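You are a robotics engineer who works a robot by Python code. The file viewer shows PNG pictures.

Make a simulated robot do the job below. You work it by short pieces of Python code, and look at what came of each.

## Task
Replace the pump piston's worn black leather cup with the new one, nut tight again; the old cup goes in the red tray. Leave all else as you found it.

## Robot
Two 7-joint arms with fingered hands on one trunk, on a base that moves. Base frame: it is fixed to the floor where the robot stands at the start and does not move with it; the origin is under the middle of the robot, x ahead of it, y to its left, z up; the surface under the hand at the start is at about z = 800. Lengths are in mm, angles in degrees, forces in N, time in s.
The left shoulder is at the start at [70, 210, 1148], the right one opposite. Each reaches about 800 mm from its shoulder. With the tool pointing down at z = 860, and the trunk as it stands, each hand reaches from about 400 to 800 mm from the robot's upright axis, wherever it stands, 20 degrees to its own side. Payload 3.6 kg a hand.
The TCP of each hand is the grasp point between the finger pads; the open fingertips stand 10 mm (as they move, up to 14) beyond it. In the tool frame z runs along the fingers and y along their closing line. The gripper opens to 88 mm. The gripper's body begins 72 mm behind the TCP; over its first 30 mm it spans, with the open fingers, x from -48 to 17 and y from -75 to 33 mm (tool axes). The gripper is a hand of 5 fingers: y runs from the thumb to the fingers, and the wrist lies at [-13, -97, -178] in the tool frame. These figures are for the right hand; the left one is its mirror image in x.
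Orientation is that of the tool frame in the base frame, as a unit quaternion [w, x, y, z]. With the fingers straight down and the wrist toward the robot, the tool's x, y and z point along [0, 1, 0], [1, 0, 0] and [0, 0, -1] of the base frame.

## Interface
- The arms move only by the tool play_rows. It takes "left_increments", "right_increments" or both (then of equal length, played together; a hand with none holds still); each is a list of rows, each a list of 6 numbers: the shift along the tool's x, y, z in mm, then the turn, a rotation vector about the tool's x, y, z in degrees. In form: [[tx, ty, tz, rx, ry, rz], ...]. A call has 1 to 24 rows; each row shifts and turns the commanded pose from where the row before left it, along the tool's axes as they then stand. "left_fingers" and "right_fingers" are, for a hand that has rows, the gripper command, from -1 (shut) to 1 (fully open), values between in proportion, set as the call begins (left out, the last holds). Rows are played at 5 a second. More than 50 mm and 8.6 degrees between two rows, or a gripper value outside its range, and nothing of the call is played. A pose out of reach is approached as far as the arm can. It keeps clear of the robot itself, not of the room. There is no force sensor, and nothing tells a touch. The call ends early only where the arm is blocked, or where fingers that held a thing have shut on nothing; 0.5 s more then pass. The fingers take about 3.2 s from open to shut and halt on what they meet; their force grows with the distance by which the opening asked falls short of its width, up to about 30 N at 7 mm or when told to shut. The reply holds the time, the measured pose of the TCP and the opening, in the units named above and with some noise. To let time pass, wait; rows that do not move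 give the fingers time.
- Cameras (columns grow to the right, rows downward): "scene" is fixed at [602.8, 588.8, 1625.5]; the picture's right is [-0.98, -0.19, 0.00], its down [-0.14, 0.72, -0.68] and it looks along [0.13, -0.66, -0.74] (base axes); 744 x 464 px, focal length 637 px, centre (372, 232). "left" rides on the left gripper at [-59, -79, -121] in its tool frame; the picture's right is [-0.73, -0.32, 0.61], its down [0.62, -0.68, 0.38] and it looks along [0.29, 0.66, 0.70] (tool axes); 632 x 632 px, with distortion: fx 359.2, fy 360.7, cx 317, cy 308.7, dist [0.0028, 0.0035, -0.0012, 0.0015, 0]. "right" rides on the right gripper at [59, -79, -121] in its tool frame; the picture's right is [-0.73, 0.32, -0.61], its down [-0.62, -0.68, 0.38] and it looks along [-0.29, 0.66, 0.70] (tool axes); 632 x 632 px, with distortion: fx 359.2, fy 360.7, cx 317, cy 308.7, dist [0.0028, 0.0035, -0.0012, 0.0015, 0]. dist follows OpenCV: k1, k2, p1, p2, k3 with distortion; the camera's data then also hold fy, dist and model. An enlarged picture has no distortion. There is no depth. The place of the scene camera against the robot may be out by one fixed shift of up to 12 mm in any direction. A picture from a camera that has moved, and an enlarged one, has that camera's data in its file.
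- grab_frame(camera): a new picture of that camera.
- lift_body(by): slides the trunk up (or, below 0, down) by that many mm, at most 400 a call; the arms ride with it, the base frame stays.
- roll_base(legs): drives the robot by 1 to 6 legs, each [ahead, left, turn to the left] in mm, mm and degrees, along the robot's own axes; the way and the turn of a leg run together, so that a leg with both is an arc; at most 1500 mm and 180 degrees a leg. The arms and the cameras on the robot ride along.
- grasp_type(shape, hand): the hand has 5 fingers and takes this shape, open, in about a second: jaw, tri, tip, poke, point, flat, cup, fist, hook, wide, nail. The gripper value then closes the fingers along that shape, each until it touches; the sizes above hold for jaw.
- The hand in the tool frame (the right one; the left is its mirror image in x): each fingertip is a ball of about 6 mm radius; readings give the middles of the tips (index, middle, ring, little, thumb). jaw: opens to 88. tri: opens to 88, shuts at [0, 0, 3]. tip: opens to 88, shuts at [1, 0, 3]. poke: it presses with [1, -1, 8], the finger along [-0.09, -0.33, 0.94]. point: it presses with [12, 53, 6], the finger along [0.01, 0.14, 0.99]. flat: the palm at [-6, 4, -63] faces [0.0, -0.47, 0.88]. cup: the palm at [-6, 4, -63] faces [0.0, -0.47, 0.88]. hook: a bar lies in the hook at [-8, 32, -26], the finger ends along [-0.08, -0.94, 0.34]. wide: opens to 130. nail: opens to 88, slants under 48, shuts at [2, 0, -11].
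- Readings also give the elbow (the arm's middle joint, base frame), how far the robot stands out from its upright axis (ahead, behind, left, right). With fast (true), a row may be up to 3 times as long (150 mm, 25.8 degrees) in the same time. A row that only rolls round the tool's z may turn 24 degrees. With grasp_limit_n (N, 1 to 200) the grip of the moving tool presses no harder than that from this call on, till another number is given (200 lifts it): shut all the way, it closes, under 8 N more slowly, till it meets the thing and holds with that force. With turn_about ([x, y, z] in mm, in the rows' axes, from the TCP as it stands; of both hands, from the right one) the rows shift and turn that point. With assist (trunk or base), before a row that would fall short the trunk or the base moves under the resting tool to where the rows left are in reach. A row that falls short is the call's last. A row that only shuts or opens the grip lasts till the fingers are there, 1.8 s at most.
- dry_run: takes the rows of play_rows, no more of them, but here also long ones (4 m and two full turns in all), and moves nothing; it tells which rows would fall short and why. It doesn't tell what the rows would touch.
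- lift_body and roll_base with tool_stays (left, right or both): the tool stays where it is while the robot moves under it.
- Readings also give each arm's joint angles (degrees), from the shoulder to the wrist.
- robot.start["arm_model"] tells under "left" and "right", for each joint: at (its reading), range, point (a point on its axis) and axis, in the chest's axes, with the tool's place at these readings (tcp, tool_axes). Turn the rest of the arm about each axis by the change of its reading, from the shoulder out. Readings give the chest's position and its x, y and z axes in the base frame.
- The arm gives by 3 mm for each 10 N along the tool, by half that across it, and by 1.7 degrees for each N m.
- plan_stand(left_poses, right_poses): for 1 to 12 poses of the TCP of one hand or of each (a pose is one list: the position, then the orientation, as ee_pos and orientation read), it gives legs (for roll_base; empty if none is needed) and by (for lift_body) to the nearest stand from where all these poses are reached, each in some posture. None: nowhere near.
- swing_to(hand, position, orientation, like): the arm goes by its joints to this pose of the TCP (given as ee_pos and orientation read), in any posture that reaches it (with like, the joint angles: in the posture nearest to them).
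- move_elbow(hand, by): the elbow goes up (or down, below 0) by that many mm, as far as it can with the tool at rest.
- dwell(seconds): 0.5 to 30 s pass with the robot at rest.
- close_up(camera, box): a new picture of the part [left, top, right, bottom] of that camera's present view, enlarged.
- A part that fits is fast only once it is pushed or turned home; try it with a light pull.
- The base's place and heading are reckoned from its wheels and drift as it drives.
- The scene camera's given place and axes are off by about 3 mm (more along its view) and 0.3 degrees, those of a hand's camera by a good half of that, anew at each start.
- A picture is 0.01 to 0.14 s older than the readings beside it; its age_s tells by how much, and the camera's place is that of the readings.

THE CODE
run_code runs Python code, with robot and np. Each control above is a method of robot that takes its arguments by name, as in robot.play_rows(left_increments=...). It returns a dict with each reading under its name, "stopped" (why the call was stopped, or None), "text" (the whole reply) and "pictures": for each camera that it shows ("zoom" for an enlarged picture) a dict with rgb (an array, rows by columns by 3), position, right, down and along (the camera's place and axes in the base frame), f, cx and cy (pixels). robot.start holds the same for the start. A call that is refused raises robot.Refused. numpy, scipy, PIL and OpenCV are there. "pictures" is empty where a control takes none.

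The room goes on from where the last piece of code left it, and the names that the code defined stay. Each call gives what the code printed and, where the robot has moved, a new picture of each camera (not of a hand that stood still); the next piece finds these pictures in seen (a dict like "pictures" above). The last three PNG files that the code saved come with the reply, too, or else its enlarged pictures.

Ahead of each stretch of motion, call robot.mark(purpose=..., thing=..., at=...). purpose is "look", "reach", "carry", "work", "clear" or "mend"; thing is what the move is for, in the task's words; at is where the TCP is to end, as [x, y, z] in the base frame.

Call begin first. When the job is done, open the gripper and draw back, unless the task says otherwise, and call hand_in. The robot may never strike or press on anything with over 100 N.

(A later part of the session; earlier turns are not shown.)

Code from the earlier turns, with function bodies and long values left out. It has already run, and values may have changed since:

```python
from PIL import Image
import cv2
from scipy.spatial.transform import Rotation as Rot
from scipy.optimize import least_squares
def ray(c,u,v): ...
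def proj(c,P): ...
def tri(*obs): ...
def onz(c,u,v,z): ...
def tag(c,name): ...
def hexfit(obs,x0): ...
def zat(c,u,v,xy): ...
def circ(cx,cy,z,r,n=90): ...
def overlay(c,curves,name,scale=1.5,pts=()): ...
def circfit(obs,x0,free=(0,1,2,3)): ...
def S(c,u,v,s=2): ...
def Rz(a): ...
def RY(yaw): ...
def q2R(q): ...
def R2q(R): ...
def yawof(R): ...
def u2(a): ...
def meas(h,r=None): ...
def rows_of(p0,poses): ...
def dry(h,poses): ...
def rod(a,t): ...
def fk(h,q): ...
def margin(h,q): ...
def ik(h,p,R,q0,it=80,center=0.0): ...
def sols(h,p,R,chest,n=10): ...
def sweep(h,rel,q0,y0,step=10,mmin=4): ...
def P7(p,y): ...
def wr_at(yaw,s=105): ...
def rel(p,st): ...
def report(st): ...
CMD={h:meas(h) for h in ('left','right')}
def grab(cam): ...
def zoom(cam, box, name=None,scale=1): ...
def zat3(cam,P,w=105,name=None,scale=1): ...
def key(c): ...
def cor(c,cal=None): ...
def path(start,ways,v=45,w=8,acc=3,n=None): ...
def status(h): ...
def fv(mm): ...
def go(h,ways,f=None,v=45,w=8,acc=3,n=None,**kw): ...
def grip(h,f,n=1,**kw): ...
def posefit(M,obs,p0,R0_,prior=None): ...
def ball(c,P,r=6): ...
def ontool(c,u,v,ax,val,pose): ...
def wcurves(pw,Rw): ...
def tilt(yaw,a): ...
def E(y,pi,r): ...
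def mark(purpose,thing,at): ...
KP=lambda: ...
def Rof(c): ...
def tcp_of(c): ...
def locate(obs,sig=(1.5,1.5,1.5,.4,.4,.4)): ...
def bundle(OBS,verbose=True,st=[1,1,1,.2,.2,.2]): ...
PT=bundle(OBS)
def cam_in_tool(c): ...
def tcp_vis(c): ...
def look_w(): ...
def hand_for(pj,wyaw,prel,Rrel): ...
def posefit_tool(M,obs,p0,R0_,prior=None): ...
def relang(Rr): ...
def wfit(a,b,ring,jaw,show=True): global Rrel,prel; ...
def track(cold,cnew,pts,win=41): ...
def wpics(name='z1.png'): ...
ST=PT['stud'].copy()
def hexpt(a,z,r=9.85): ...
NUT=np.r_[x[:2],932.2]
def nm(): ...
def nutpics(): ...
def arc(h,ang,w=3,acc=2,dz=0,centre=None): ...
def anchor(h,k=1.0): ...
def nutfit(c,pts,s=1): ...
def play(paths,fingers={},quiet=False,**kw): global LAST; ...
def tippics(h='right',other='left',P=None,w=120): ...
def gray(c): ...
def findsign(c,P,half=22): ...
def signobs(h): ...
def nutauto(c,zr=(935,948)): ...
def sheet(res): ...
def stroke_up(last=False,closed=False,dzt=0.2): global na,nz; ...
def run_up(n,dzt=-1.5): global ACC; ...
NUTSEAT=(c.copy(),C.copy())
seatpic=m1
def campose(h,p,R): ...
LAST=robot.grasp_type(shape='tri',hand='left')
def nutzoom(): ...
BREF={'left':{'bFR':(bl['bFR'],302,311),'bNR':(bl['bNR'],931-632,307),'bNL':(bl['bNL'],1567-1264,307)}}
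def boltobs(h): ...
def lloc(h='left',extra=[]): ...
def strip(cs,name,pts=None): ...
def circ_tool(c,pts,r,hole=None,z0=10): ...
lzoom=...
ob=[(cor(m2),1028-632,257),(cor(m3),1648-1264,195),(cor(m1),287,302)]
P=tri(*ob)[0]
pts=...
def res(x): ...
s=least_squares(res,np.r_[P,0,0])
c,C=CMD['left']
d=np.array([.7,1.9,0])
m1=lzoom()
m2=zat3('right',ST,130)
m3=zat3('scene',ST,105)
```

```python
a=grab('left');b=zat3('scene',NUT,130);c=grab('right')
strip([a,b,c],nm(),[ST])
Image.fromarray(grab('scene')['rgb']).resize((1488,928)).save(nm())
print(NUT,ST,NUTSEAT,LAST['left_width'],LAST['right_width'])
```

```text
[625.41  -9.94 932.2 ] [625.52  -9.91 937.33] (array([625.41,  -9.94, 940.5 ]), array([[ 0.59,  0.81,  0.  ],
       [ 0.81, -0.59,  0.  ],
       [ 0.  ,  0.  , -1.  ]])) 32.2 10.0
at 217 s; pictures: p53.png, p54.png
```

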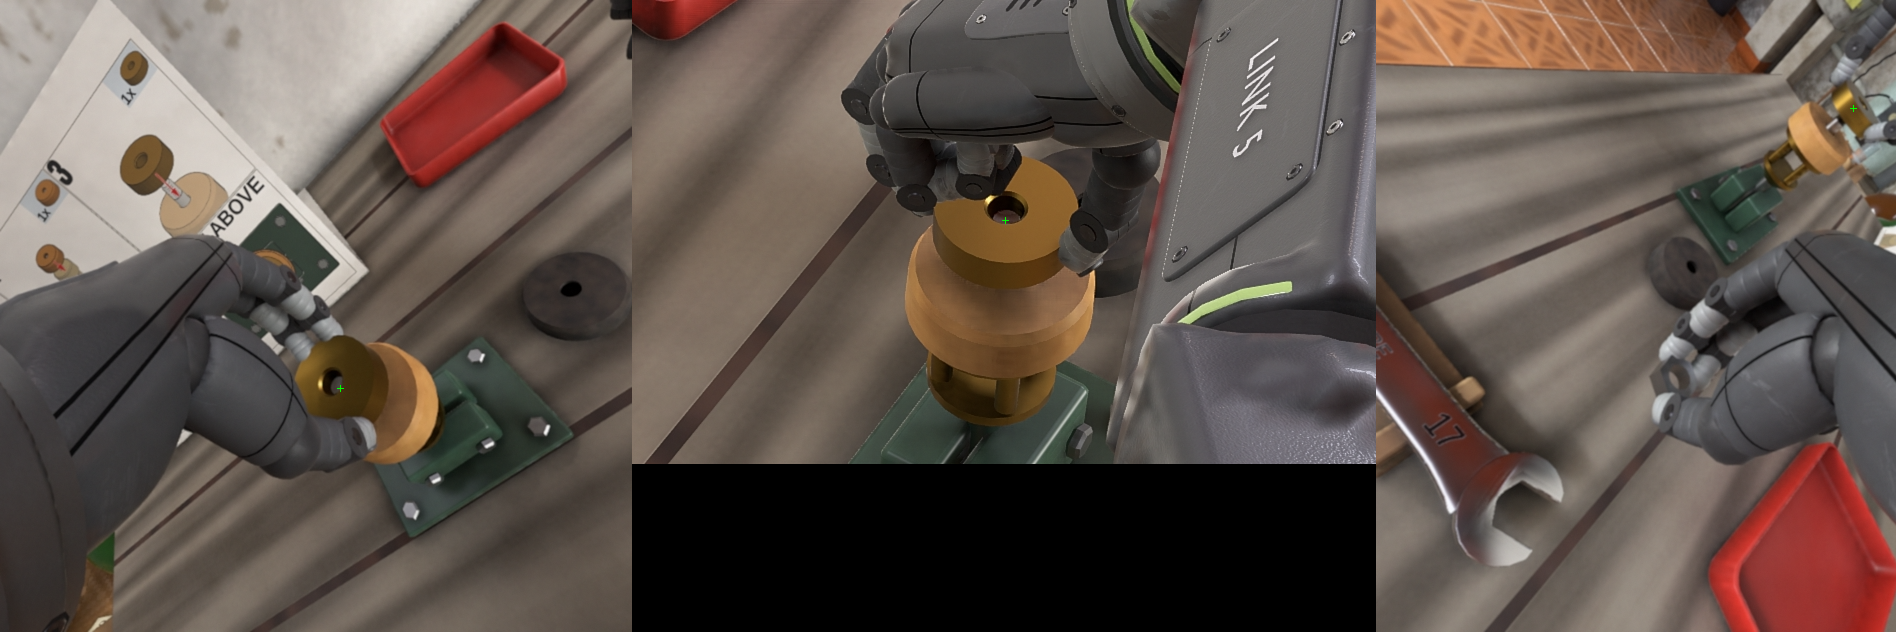

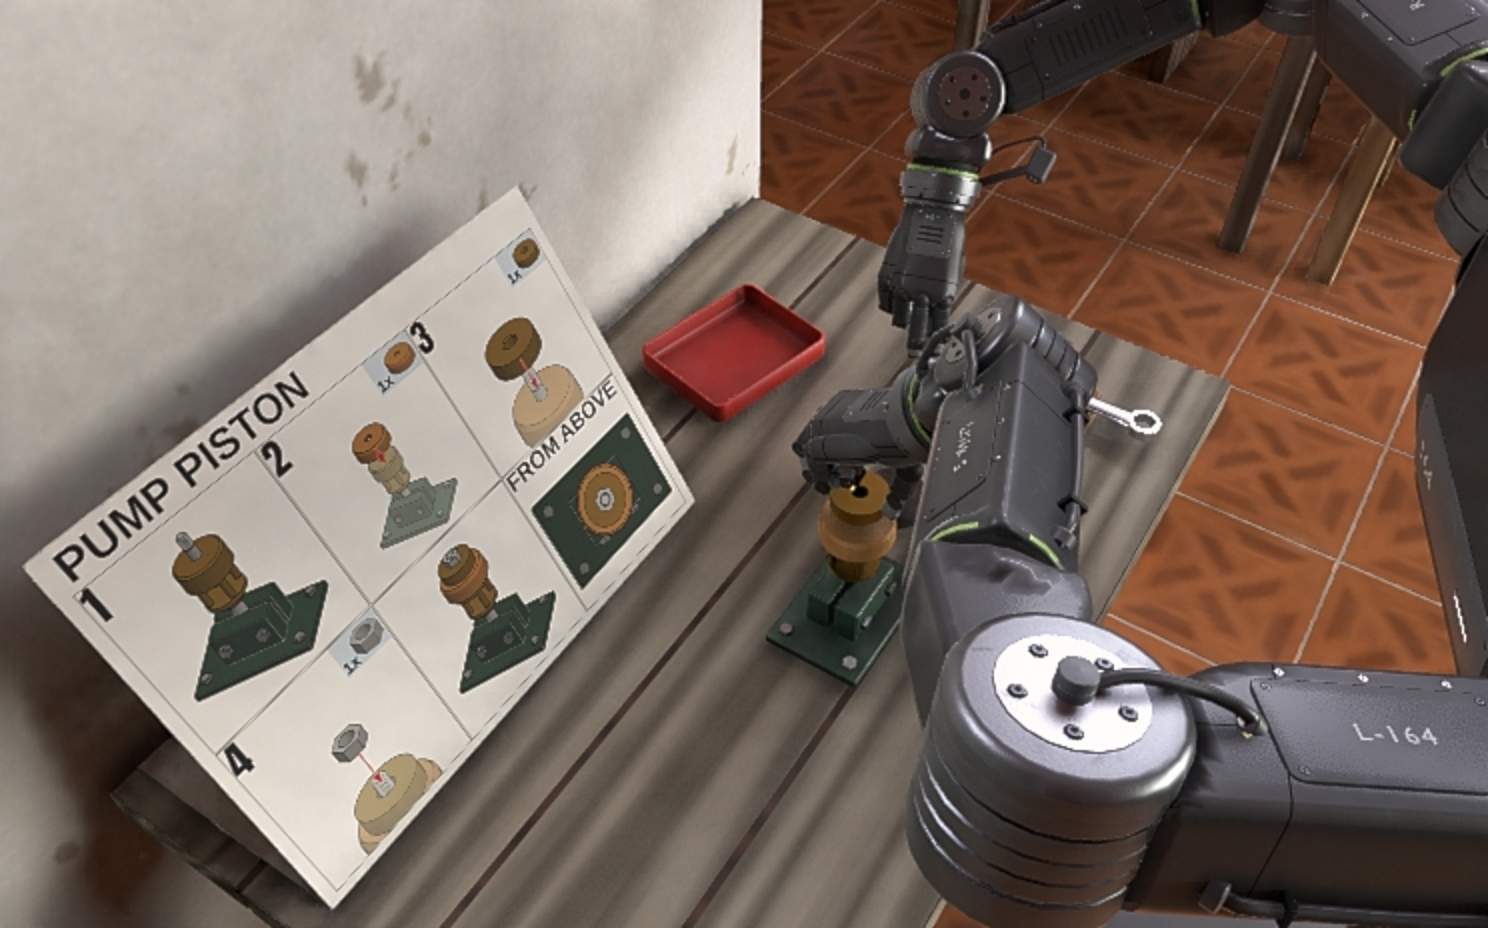

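```python
p,R=CMD['left'];P=p+[-0.3,0,-15.8]
mark('carry','brass plate',P)
go('left',[(P,R)],v=4,acc=2)
a=lzoom();b=zat3('scene',NUT,105);c=zat3('right',NUT+[0,0,-10],105)
strip([a,b,c],nm(),[ST])
overlay(cor(b),[circ(*NUT[:2],928,21.1),circ(*NUT[:2],916,21.1)],nm(),2)
```

```text
left t 218.1 pos [625.9  -7.6 927. ] yaw -24.75 err [-1.54  1.2  -0.2 ] [-0.19 -0.12  0.25] w 32.2 q [  96.   17. -104.  112.   53.  -66.   81.] stop None
at 218 s; pictures: scene, left, p55.png, p56.png
```

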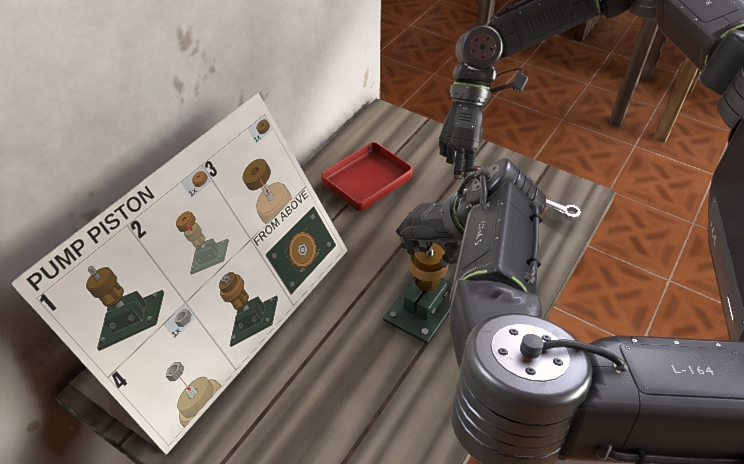

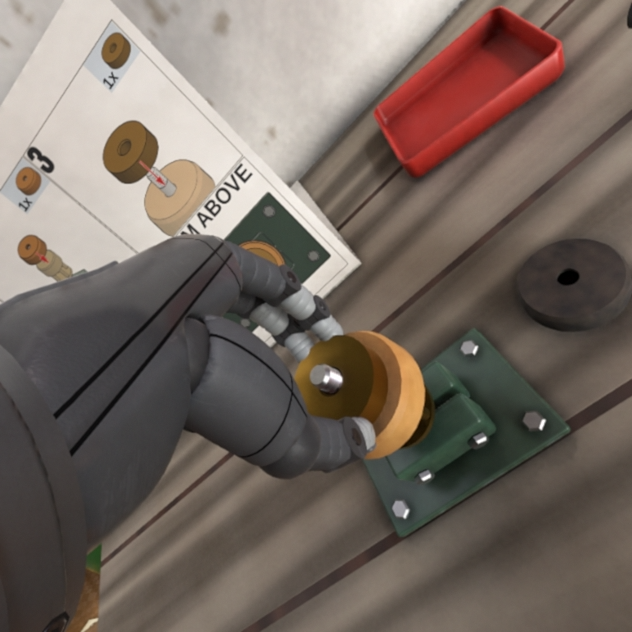

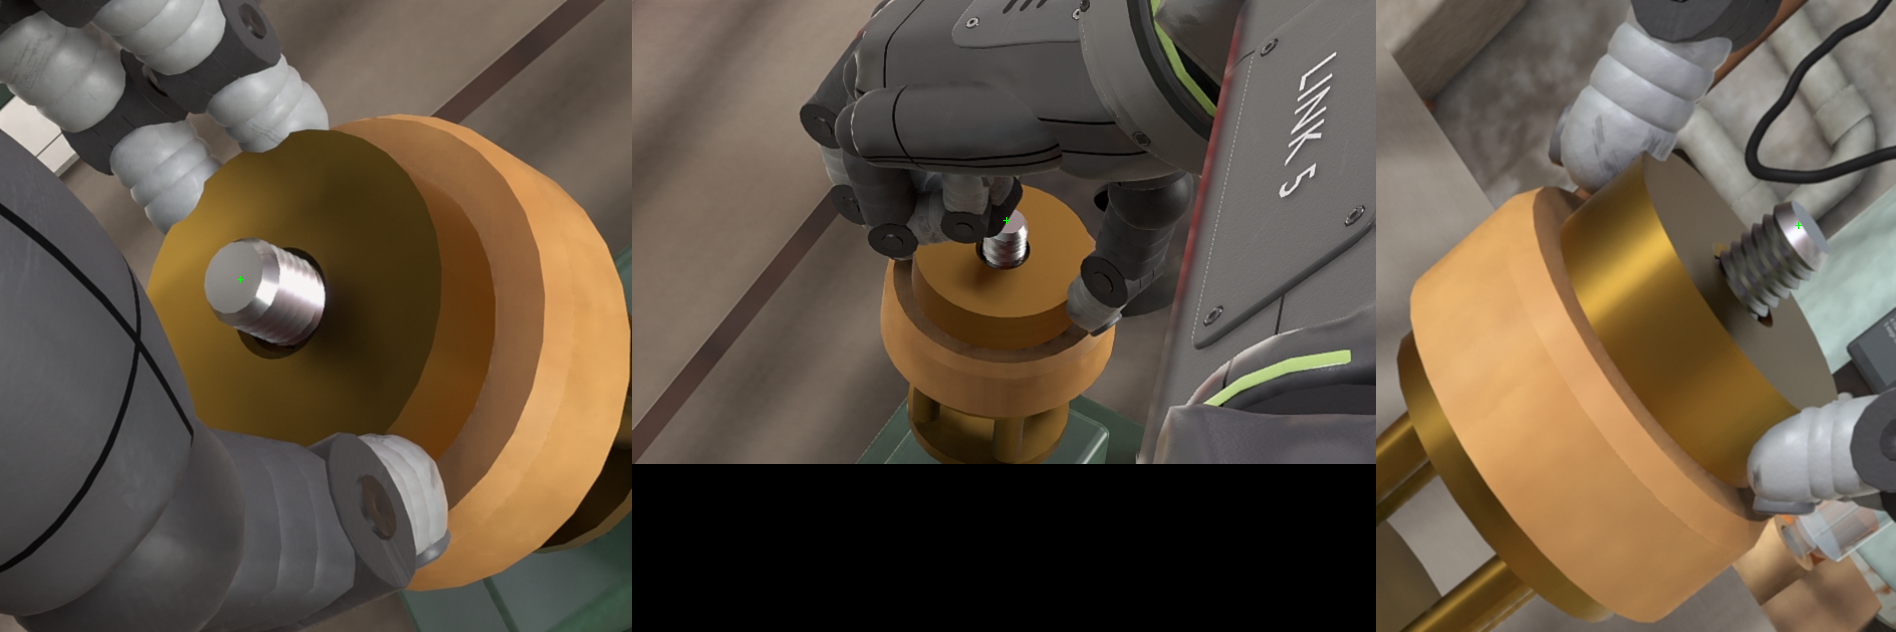

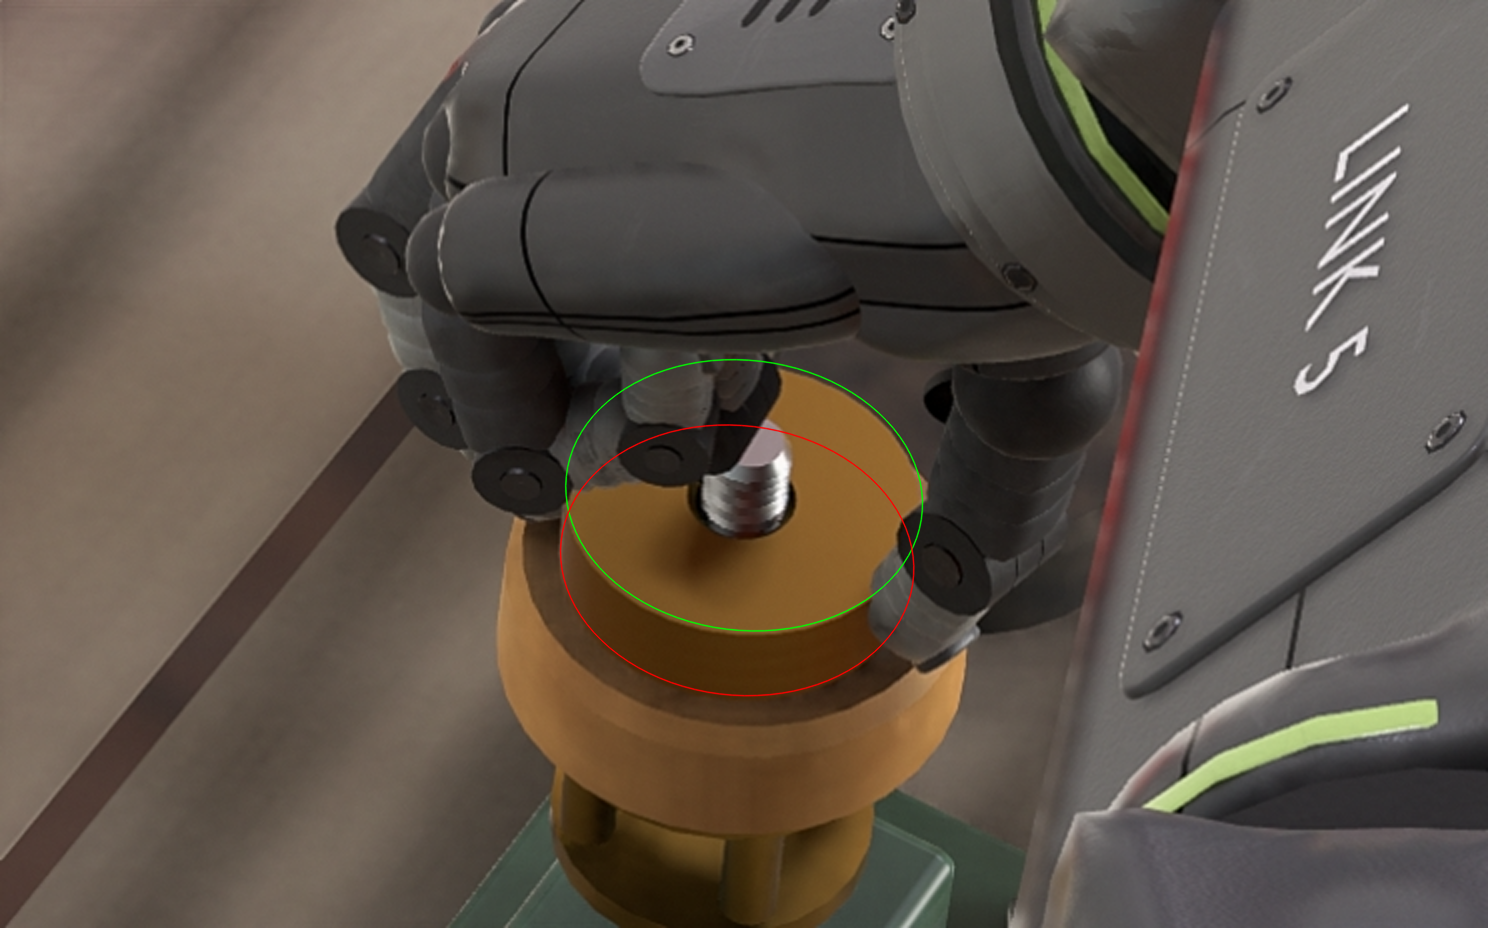

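```python
nz1=nutzoom()
g=grab('left');print(proj(cor(g),CMD['right'][0]))
s1=zat3('scene',CMD['right'][0],105)
strip([seatpic,nz1,s1],nm())
overlay(nz1,[],nm(),2)
print(LAST['right_width'],LAST['right_fingertips'])
```

```text
[[715.14  -0.75]]
9.7 [[6.9, 10.7, 3.8], [-7.7, 8.0, 3.2], [-21.0, -2.7, -54.8], [-30.9, -4.1, -59.1], [-0.1, -13.6, 1.8]]
at 218 s; pictures: p57.png, p58.png
```

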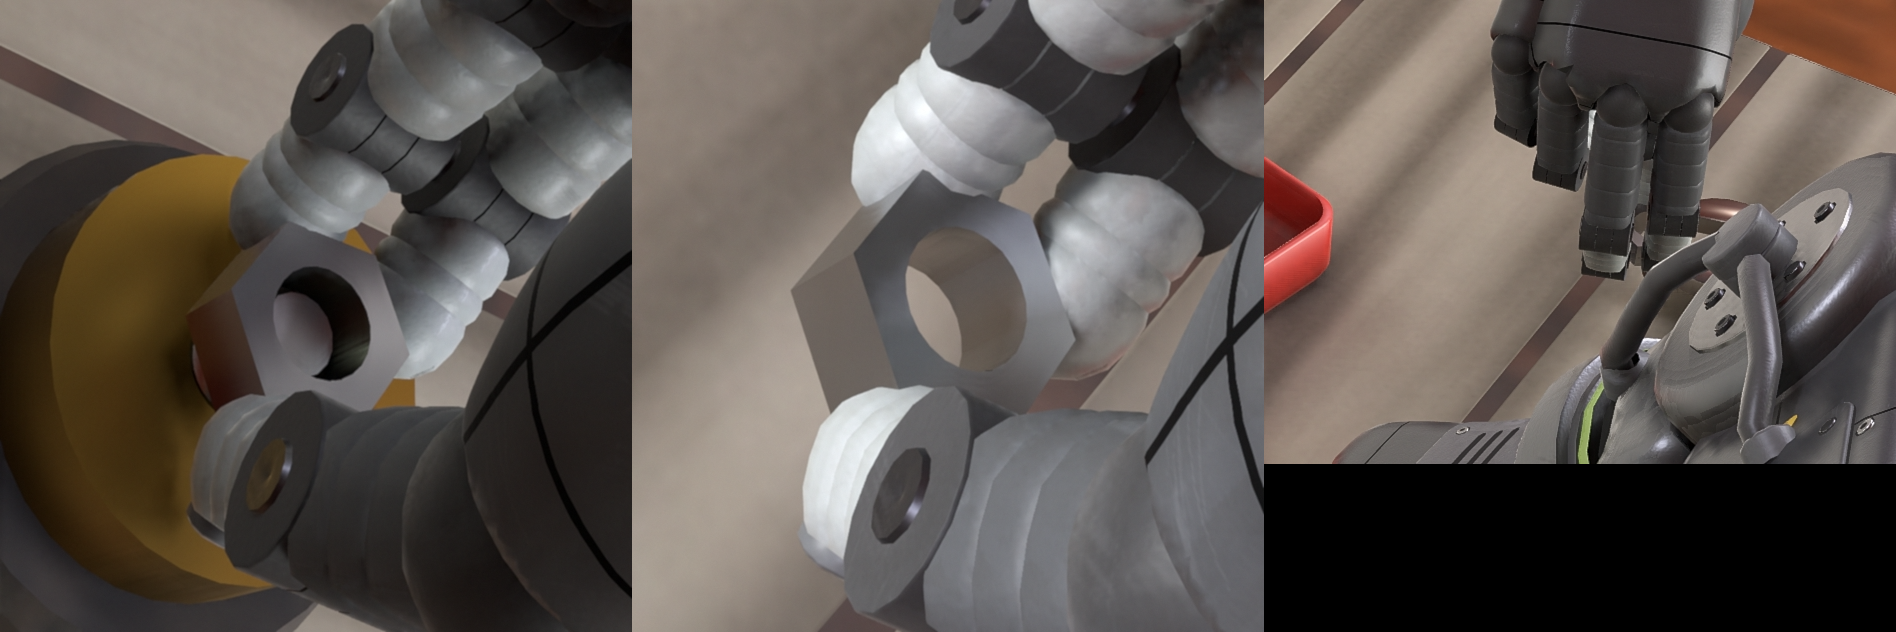

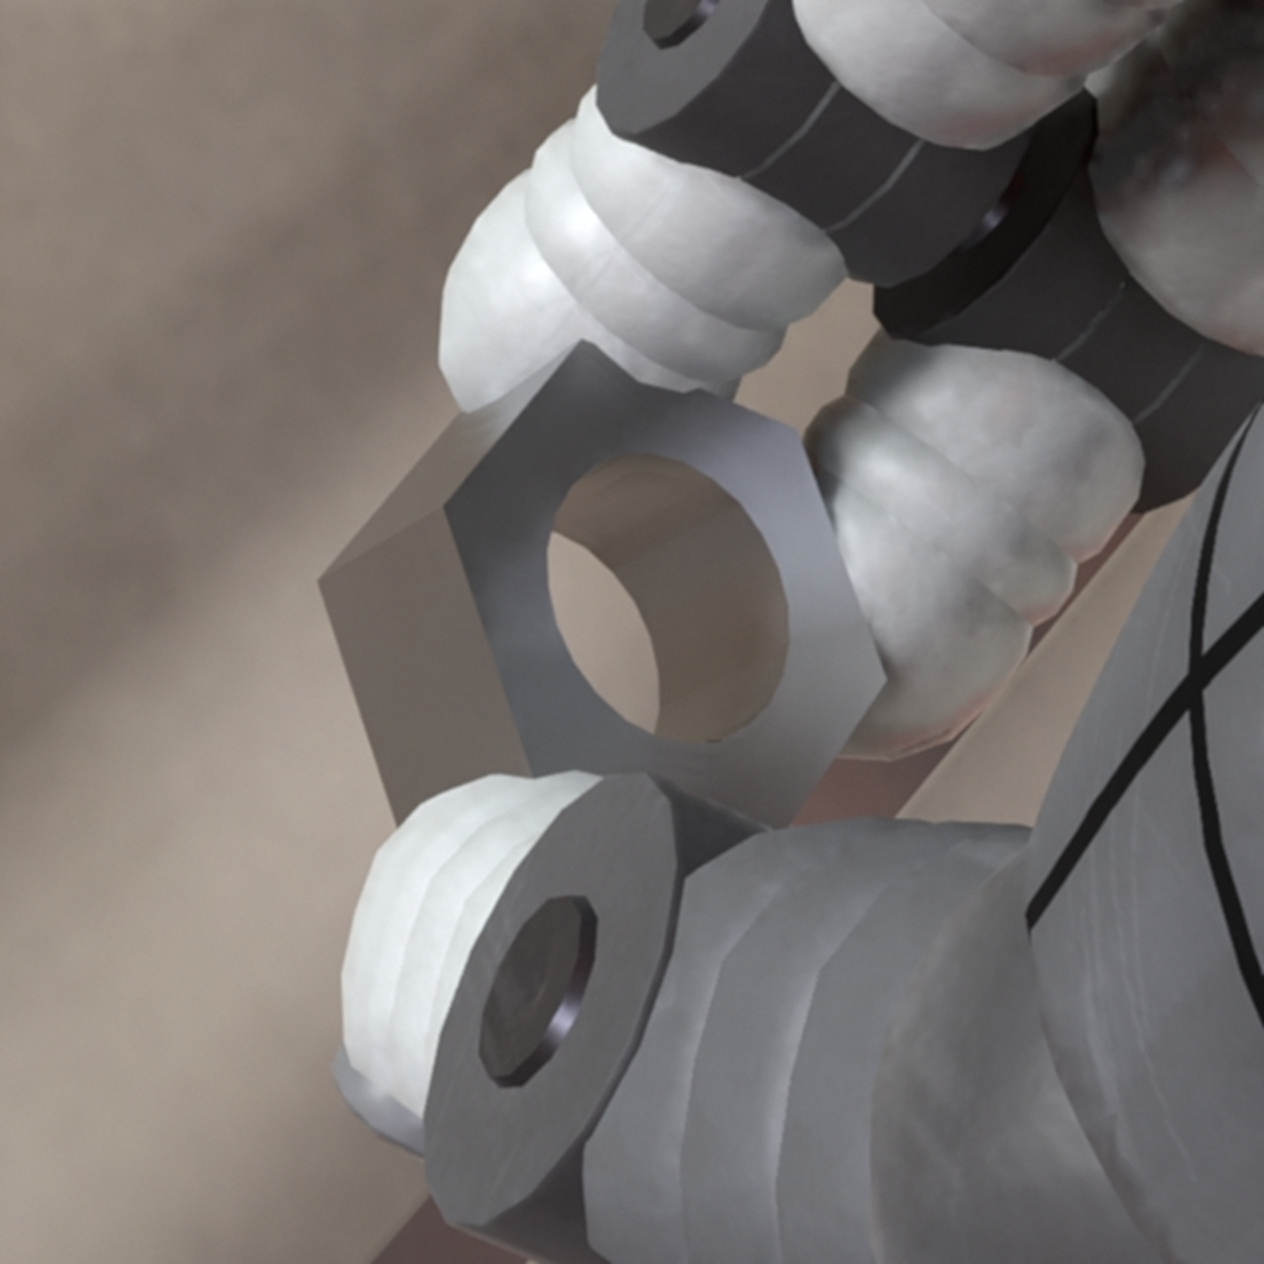

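```python
NM={}
for k in range(6):
    NM['t%d'%k]=9.82*u2(60*k);NM['b%d'%k]=9.82*u2(60*k)+[0,0,8]
def nutfit(c,pts,s=2,p0=np.array([0,0,-1.]),R0_=np.eye(3),prior=None):
    ob=[(k,)+S(c,u,v,s) for k,(u,v) in pts.items()]
    p,R,f=posefit_tool(NM,ob,p0,R0_,prior)
    print('top',p,'axis',R[:,2],'tilt',np.degrees(np.arccos(R[2,2])),'rotvec',np.degrees(Rot.from_matrix(R).as_rotvec()),'bottom',p+8*R[:,2],'res',np.abs(f).max())
    return p,R
npos,nrot=nutfit(nz1,dict(t0=(443,507),t1=(581,339),t2=(796,429),t3=(887,680),b0=(318,581)))
nutfit(seatpic,dict(t0=(233,290),t1=(288,222),t2=(375,256),t3=(411,355),b0=(188,316)),s=1)
def nutcurves(p,R):
    H=np.array([NM['t%d'%(k%6)] for k in range(7)])
    return [C@R.T+p for C in (H,H+[0,0,8],circ(0,0,0,5),circ(0,0,8,5))]
overlay(cam_in_tool(nz1),nutcurves(npos,nrot),nm(),2)
overlay(seatpic,[],nm(),2)
```

```text
top [ 2.14 -1.5  -2.4 ] axis [-0.02 -0.07  1.  ] tilt 4.185338388929999 rotvec [  4.19  -0.32 -16.79] bottom [ 2.01 -2.07  5.58] res 0.2559018862557991
top [ 1.38 -1.04 -1.39] axis [-0.04 -0.03  1.  ] tilt 3.036610738862022 rotvec [  2.05  -2.25 -16.87] bottom [ 1.03 -1.27  6.6 ] res 1.3459040946364667
at 218 s; pictures: p59.png, p60.png
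```

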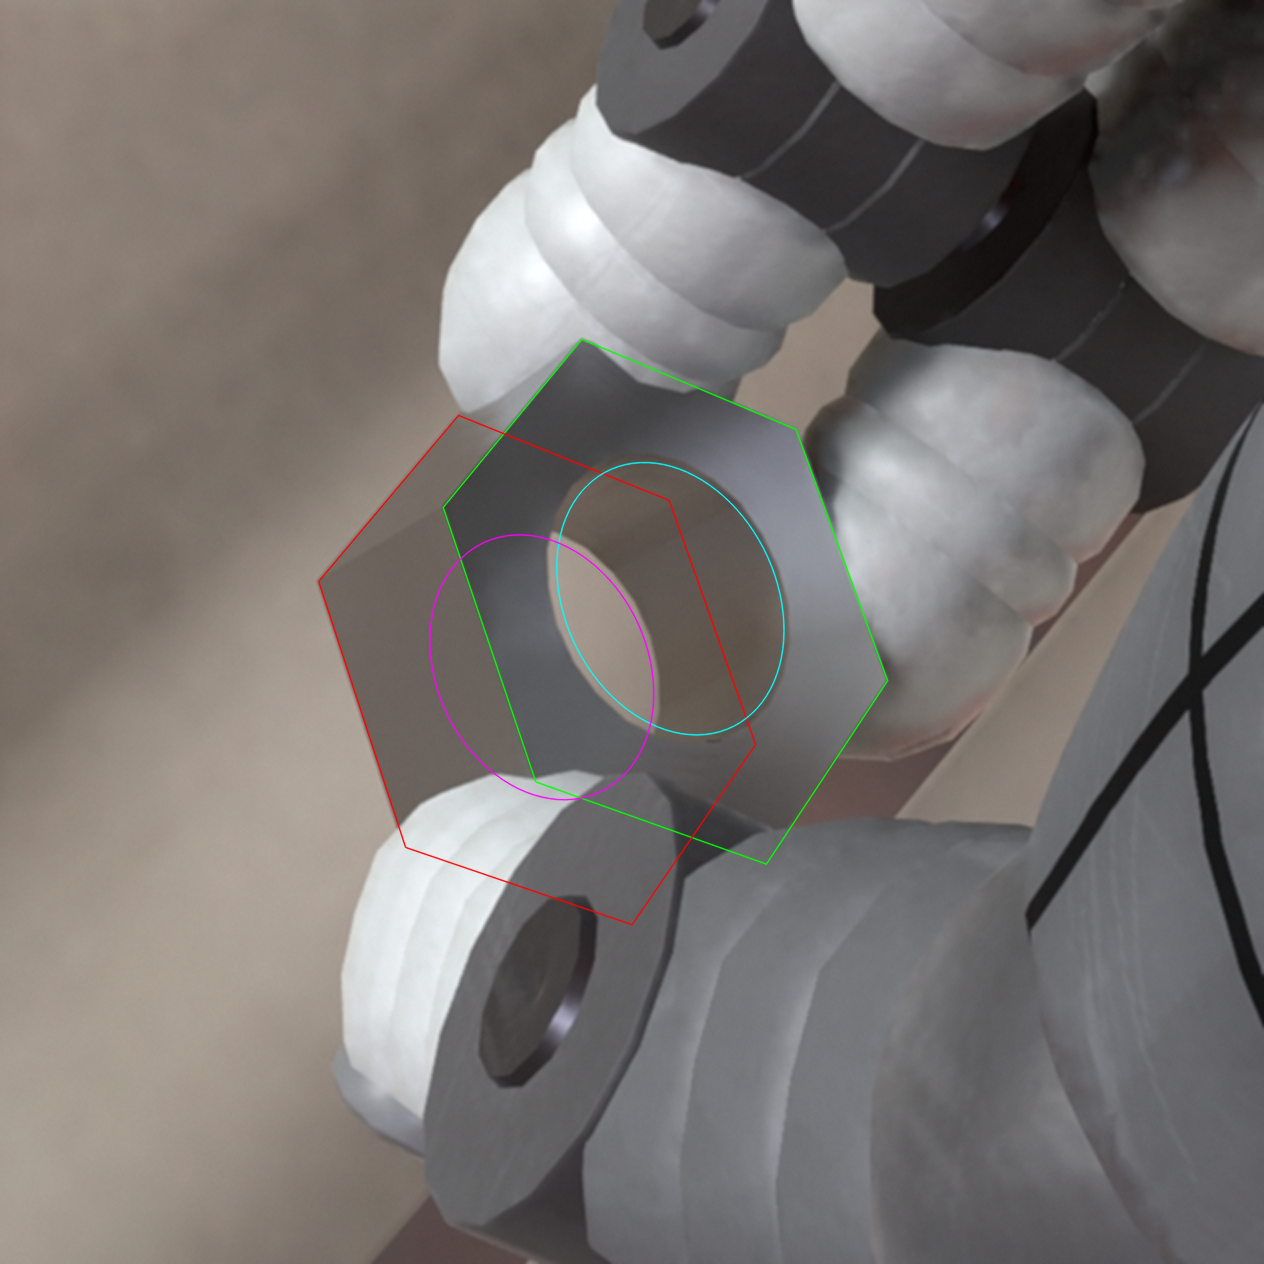

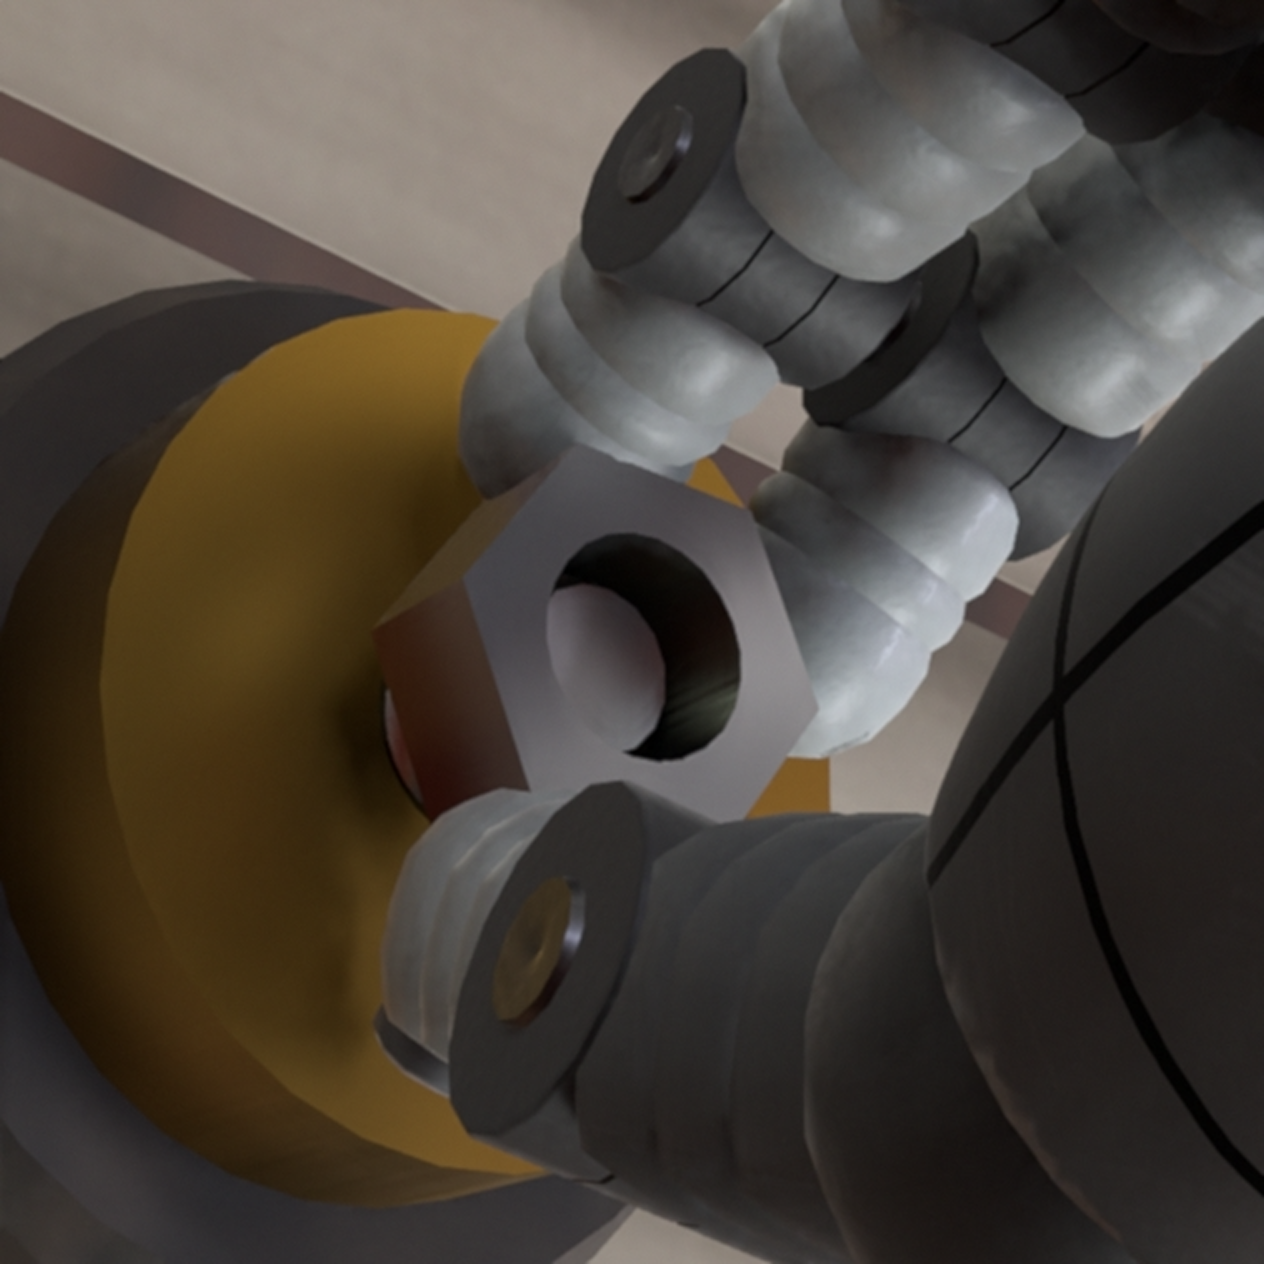

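```python
sp_,sR_=nutfit(seatpic,dict(t0=(464,579),t1=(574,444),t2=(750,512),t3=(820,709),b0=(373,633)))
def nut_hand(topz,yaw,p=None,R=None,k=1.0,xy=None):
    "hand pose that puts the nut upright with its top centre on the stud axis"
    p=npos if p is None else p;R=nrot if R is None else R
    ax=R[:,2];rv=np.cross(ax,[0,0,1.]);rv=rv/np.linalg.norm(rv)*np.arccos(ax[2])*k
    H=RY(yaw)@Rot.from_rotvec(rv).as_matrix()
    return np.r_[NUT[:2] if xy is None else xy,topz-8]-H@(p+8*ax),H
LW=np.array([630,225,900.])
p,R=CMD['left']
lp=path(CMD['left'],[(p+[0,0,50],R),(np.array([630,120,975.]),RY(-50)),(LW,RY(-72))],v=35)
HP,HR=nut_hand(950.5,133,k=.85)
rp=path(CMD['right'],[(np.array([625,-225,950.]),RY(92)),(np.array([625,-70,975.]),RY(125)),(HP+[0,0,18],HR),(HP,HR)],v=30,w=7)
print(len(lp),len(rp),dry('left',lp),dry('right',rp))
print(np.round([q for q,_ in lp],0)[:6],np.round([q for q,_ in rp],0)[-6:])
```

```text
top [ 1.59 -1.19 -1.58] axis [-0.05 -0.03  1.  ] tilt 3.3131537447078614 rotvec [  2.29  -2.41 -16.79] bottom [ 1.21 -1.46  6.41] res 1.297911394680625
11 12 every row is in reach
left fingertips at the last pose, as now bent (base frame): [[628.0, 202.0, 894.0], [644.0, 206.0, 895.0], [648.0, 236.0, 953.0], [657.0, 240.0, 957.0], [621.0, 249.0, 896.0]] every row is in reach
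right fingertips at the last pose, as now bent (base frame): [[613.0, -2.0, 945.0], [626.0, 6.0, 946.0], [646.0, 5.0, 1003.0], [654.0, 11.0, 1007.0], [634.0, -15.0, 946.0]]
[[627.  -8. 938.]
 [628.  -0. 957.]
 [628.  26. 973.]
 [629.  57. 976.]
 [629.  87. 972.]
 [630. 117. 962.]] [[ 625. -115.  967.]
 [ 625.  -86.  970.]
 [ 625.  -56.  972.]
 [ 626.  -26.  968.]
 [ 626.  -10.  958.]
 [ 626.   -7.  948.]]
at 218 s; pictures: scene
```

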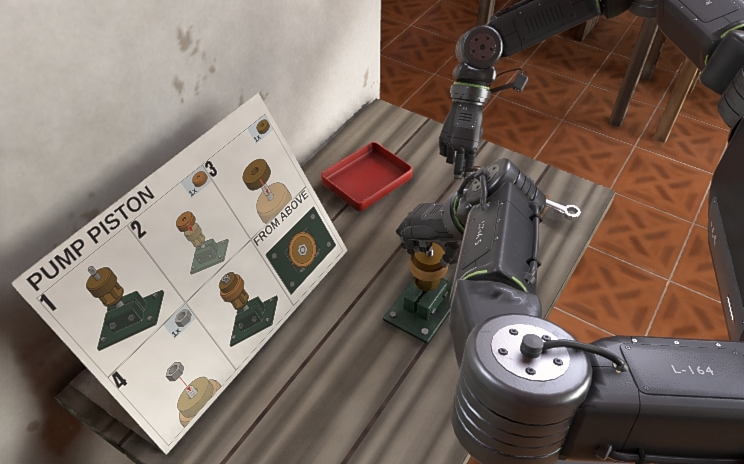

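```python
mark('clear','brass plate',LW)
grip('left',fv(60))
play({'left':lp})
HP,HR=nut_hand(952,133,k=.85)
mark('carry','nut',HP+[0,0,-10])
rp=path(CMD['right'],[(np.array([625,-225,950.]),RY(92)),(np.array([625,-70,977.]),RY(125)),(HP+[0,0,18],HR),(HP,HR)],v=30,w=7)
play({'right':rp})
a=nutzoom();b=zat3('left',NUT+[0,0,6],105);c=zat3('scene',NUT+[0,0,6],105);strip([a,b,c],nm(),[ST])
d=zat3('right',NUT,170);overlay(cor(d),[circ(*NUT[:2],928,21.1),circ(*ST,3.8)],nm(),2)
```

```text
left t 220.0 pos [626.8  -6.9 926.4] yaw -24.75 err [-0.64  1.9  -0.8 ] [-0.16  0.04  0.25] w 62.1 q [  96.   17. -104.  112.   53.  -66.   81.] stop None
[[-7.6, 36.3, 4.1], [7.6, 35.5, 3.7], [21.2, -6.1, -46.7], [30.8, -8.0, -52.7], [0.2, -37.1, 2.5]]
left t 223.7 pos [628.3 224.5 898. ] yaw -71.81 err [-1.7 -0.5 -2. ] [-0.55 -0.2   0.19] w 62.1 q [  91.   60. -104.  110.  105.  -43.  -33.] stop None
right t 227.3 pos [626.7  -5.7 949.4] yaw 132.58 err [ 0.94  1.56 -0.27] [-0.17 -0.11 -0.4 ] w 8.6 q [  98.   30. -106.   83.  139.  -76.  -90.] stop None
at 227 s; pictures: scene, right, left, p61.png, p62.png
```

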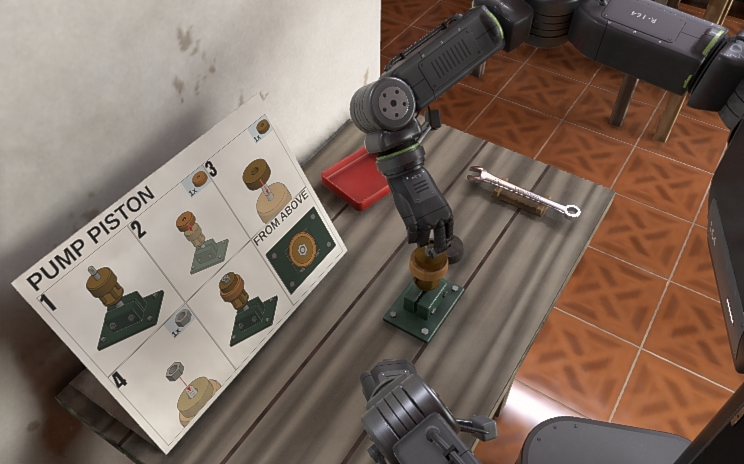

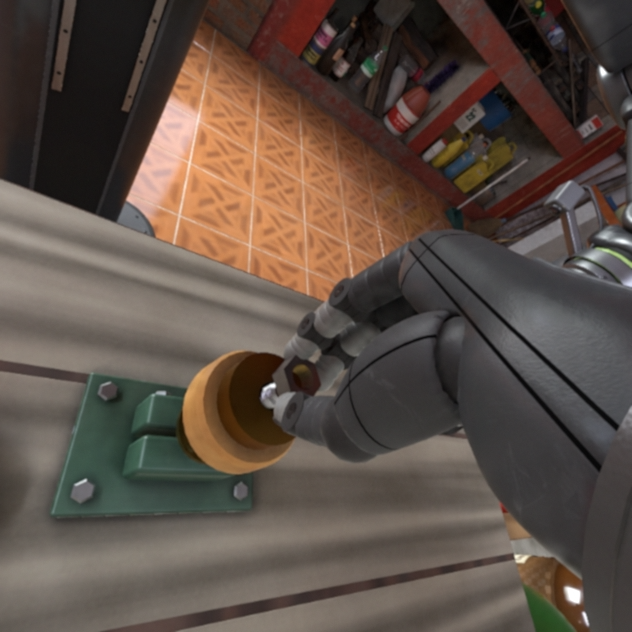

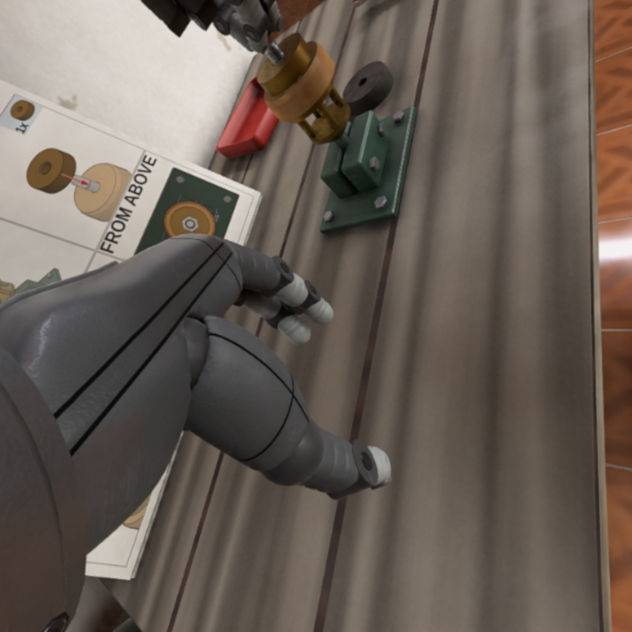

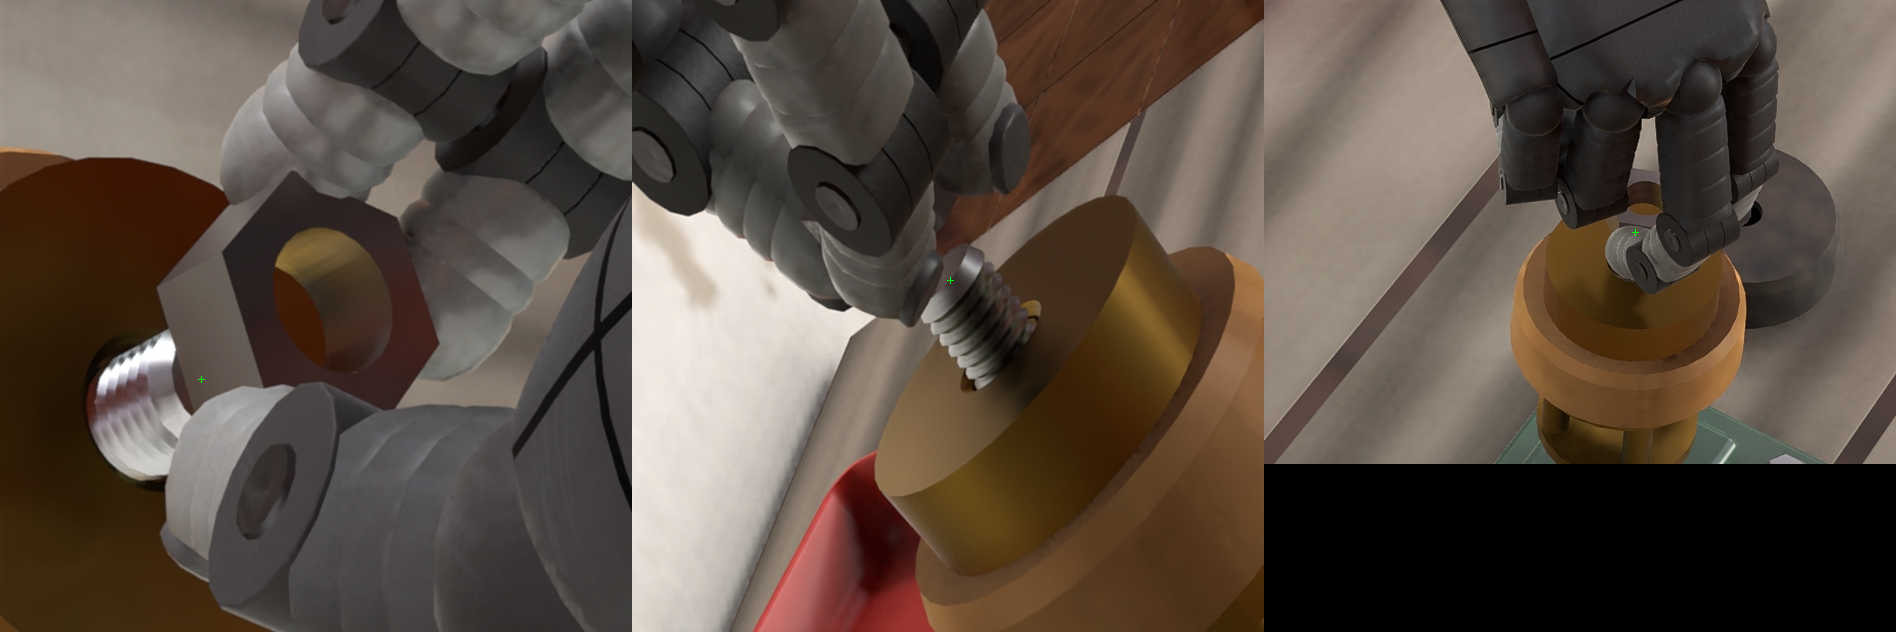

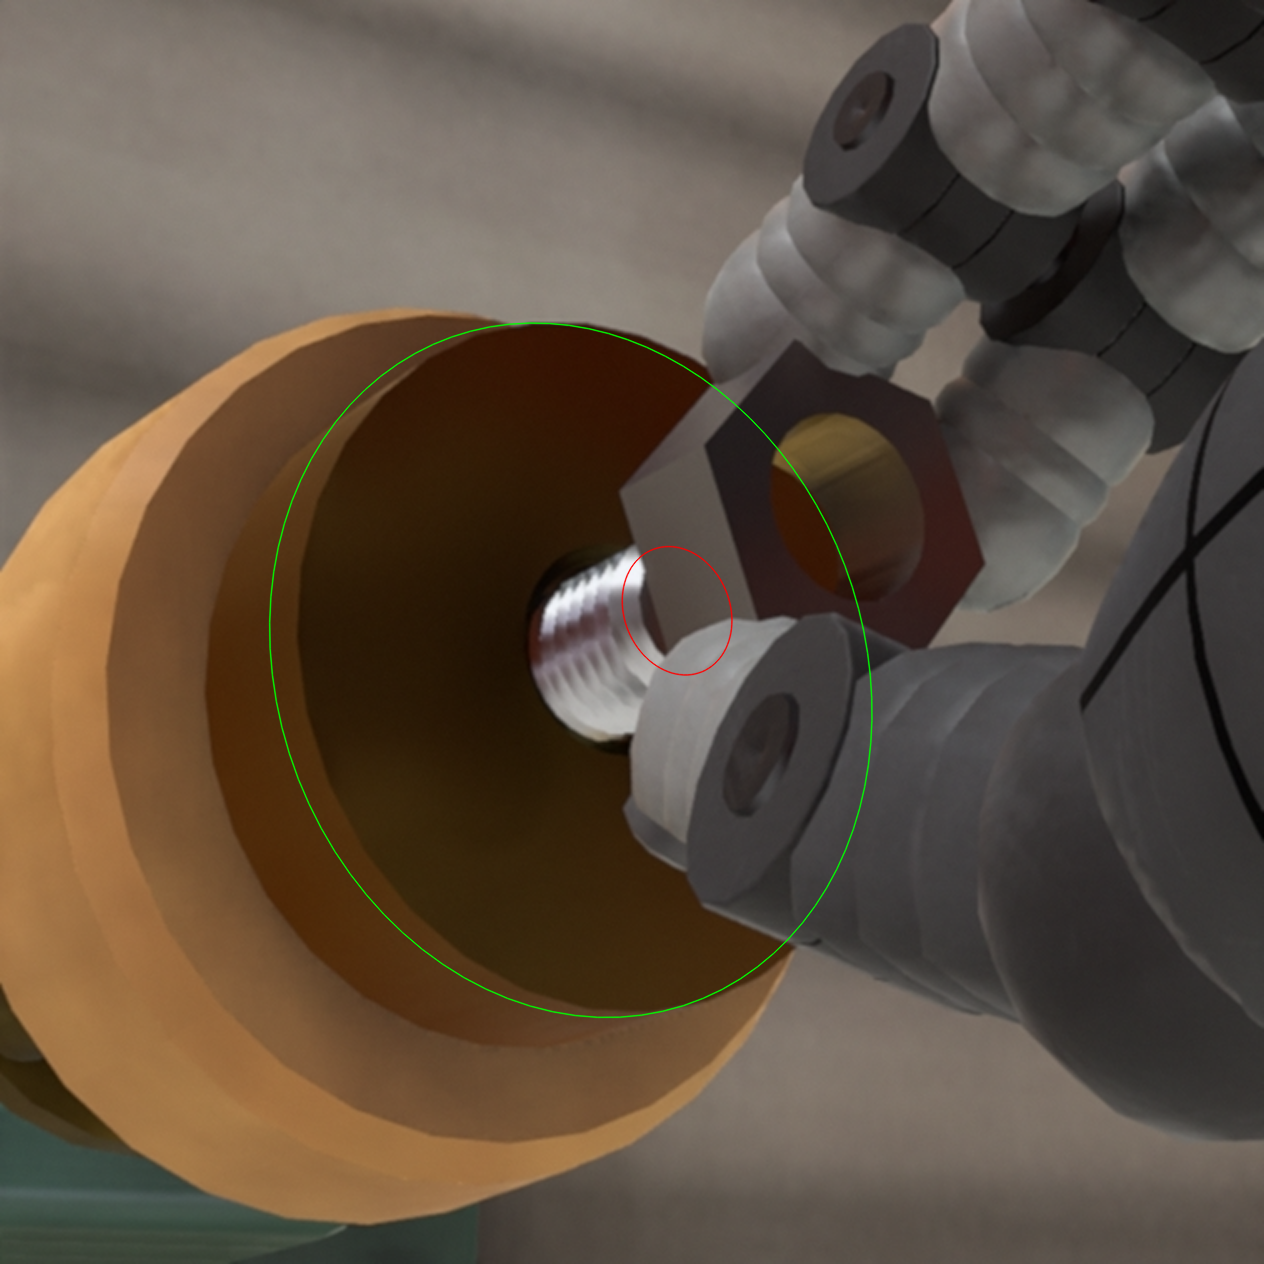

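```python
print({k:np.round(v,1) for k,v in PT.items()})
print(BREF.keys())
ob=boltobs('right') if 'right' in BREF else []
print([(o[0],o[2],o[3]) for o in ob])
bz=[zat3('right',onz(cor(grab('right')),u,v,812),105) for u,v in ((108,391),(82,491),(240,491))]
strip(bz,nm(),[v for k,v in PT.items()])
overlay(a,[],nm(),2)
Image.fromarray(cv2.resize((np.clip(c['rgb'][130:330,280:480]/255.,0,1)**.6*255).astype(np.uint8),None,fx=5,fy=5,interpolation=cv2.INTER_CUBIC)).save(nm())
```

```text
{'stud': array([625.5,  -9.9, 937.3]), 'bFR': array([633.2, -64.8, 813. ]), 'bNR': array([581. , -43.3, 812.9]), 'bNL': array([617.1,  45.5, 812.8]), 'bFL': array([669.3,  24.6, 813. ]), 'sC': array([824.9, -35.7, 860.8]), 'sTL': array([856.3,   4.2, 885.5]), 'sTR': array([819.9, -86.3, 885.5]), 'sBR': array([793.5, -75.5, 836.5]), 'sBL': array([829.9,  14.9, 836.3]), 'ring0': array([ 398.2, -241.8,  827.2]), 'jtL': array([ 584.8, -303.1,  824.1]), 'jtR': array([ 582.4, -321. ,  824.7]), 'jbL': array([ 566.3, -301.3,  824.3]), 'jbR': array([ 564. , -318.6,  824.9]), 'n7': array([ 538.2, -296.4,  823.9]), 'new': array([714.6, 279.3, 818. ]), 'w2ring': array([ 400.8, -254.1,  827.4]), 'w2jtR': array([ 591.2, -317.1,  825. ]), 'w2jbR': array([ 572.3, -316.5,  825.5]), 'w2jbL': array([ 573.6, -298.9,  824.4])}
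dict_keys(['left'])
[]
at 227 s; pictures: p63.png, p64.png, p65.png
```

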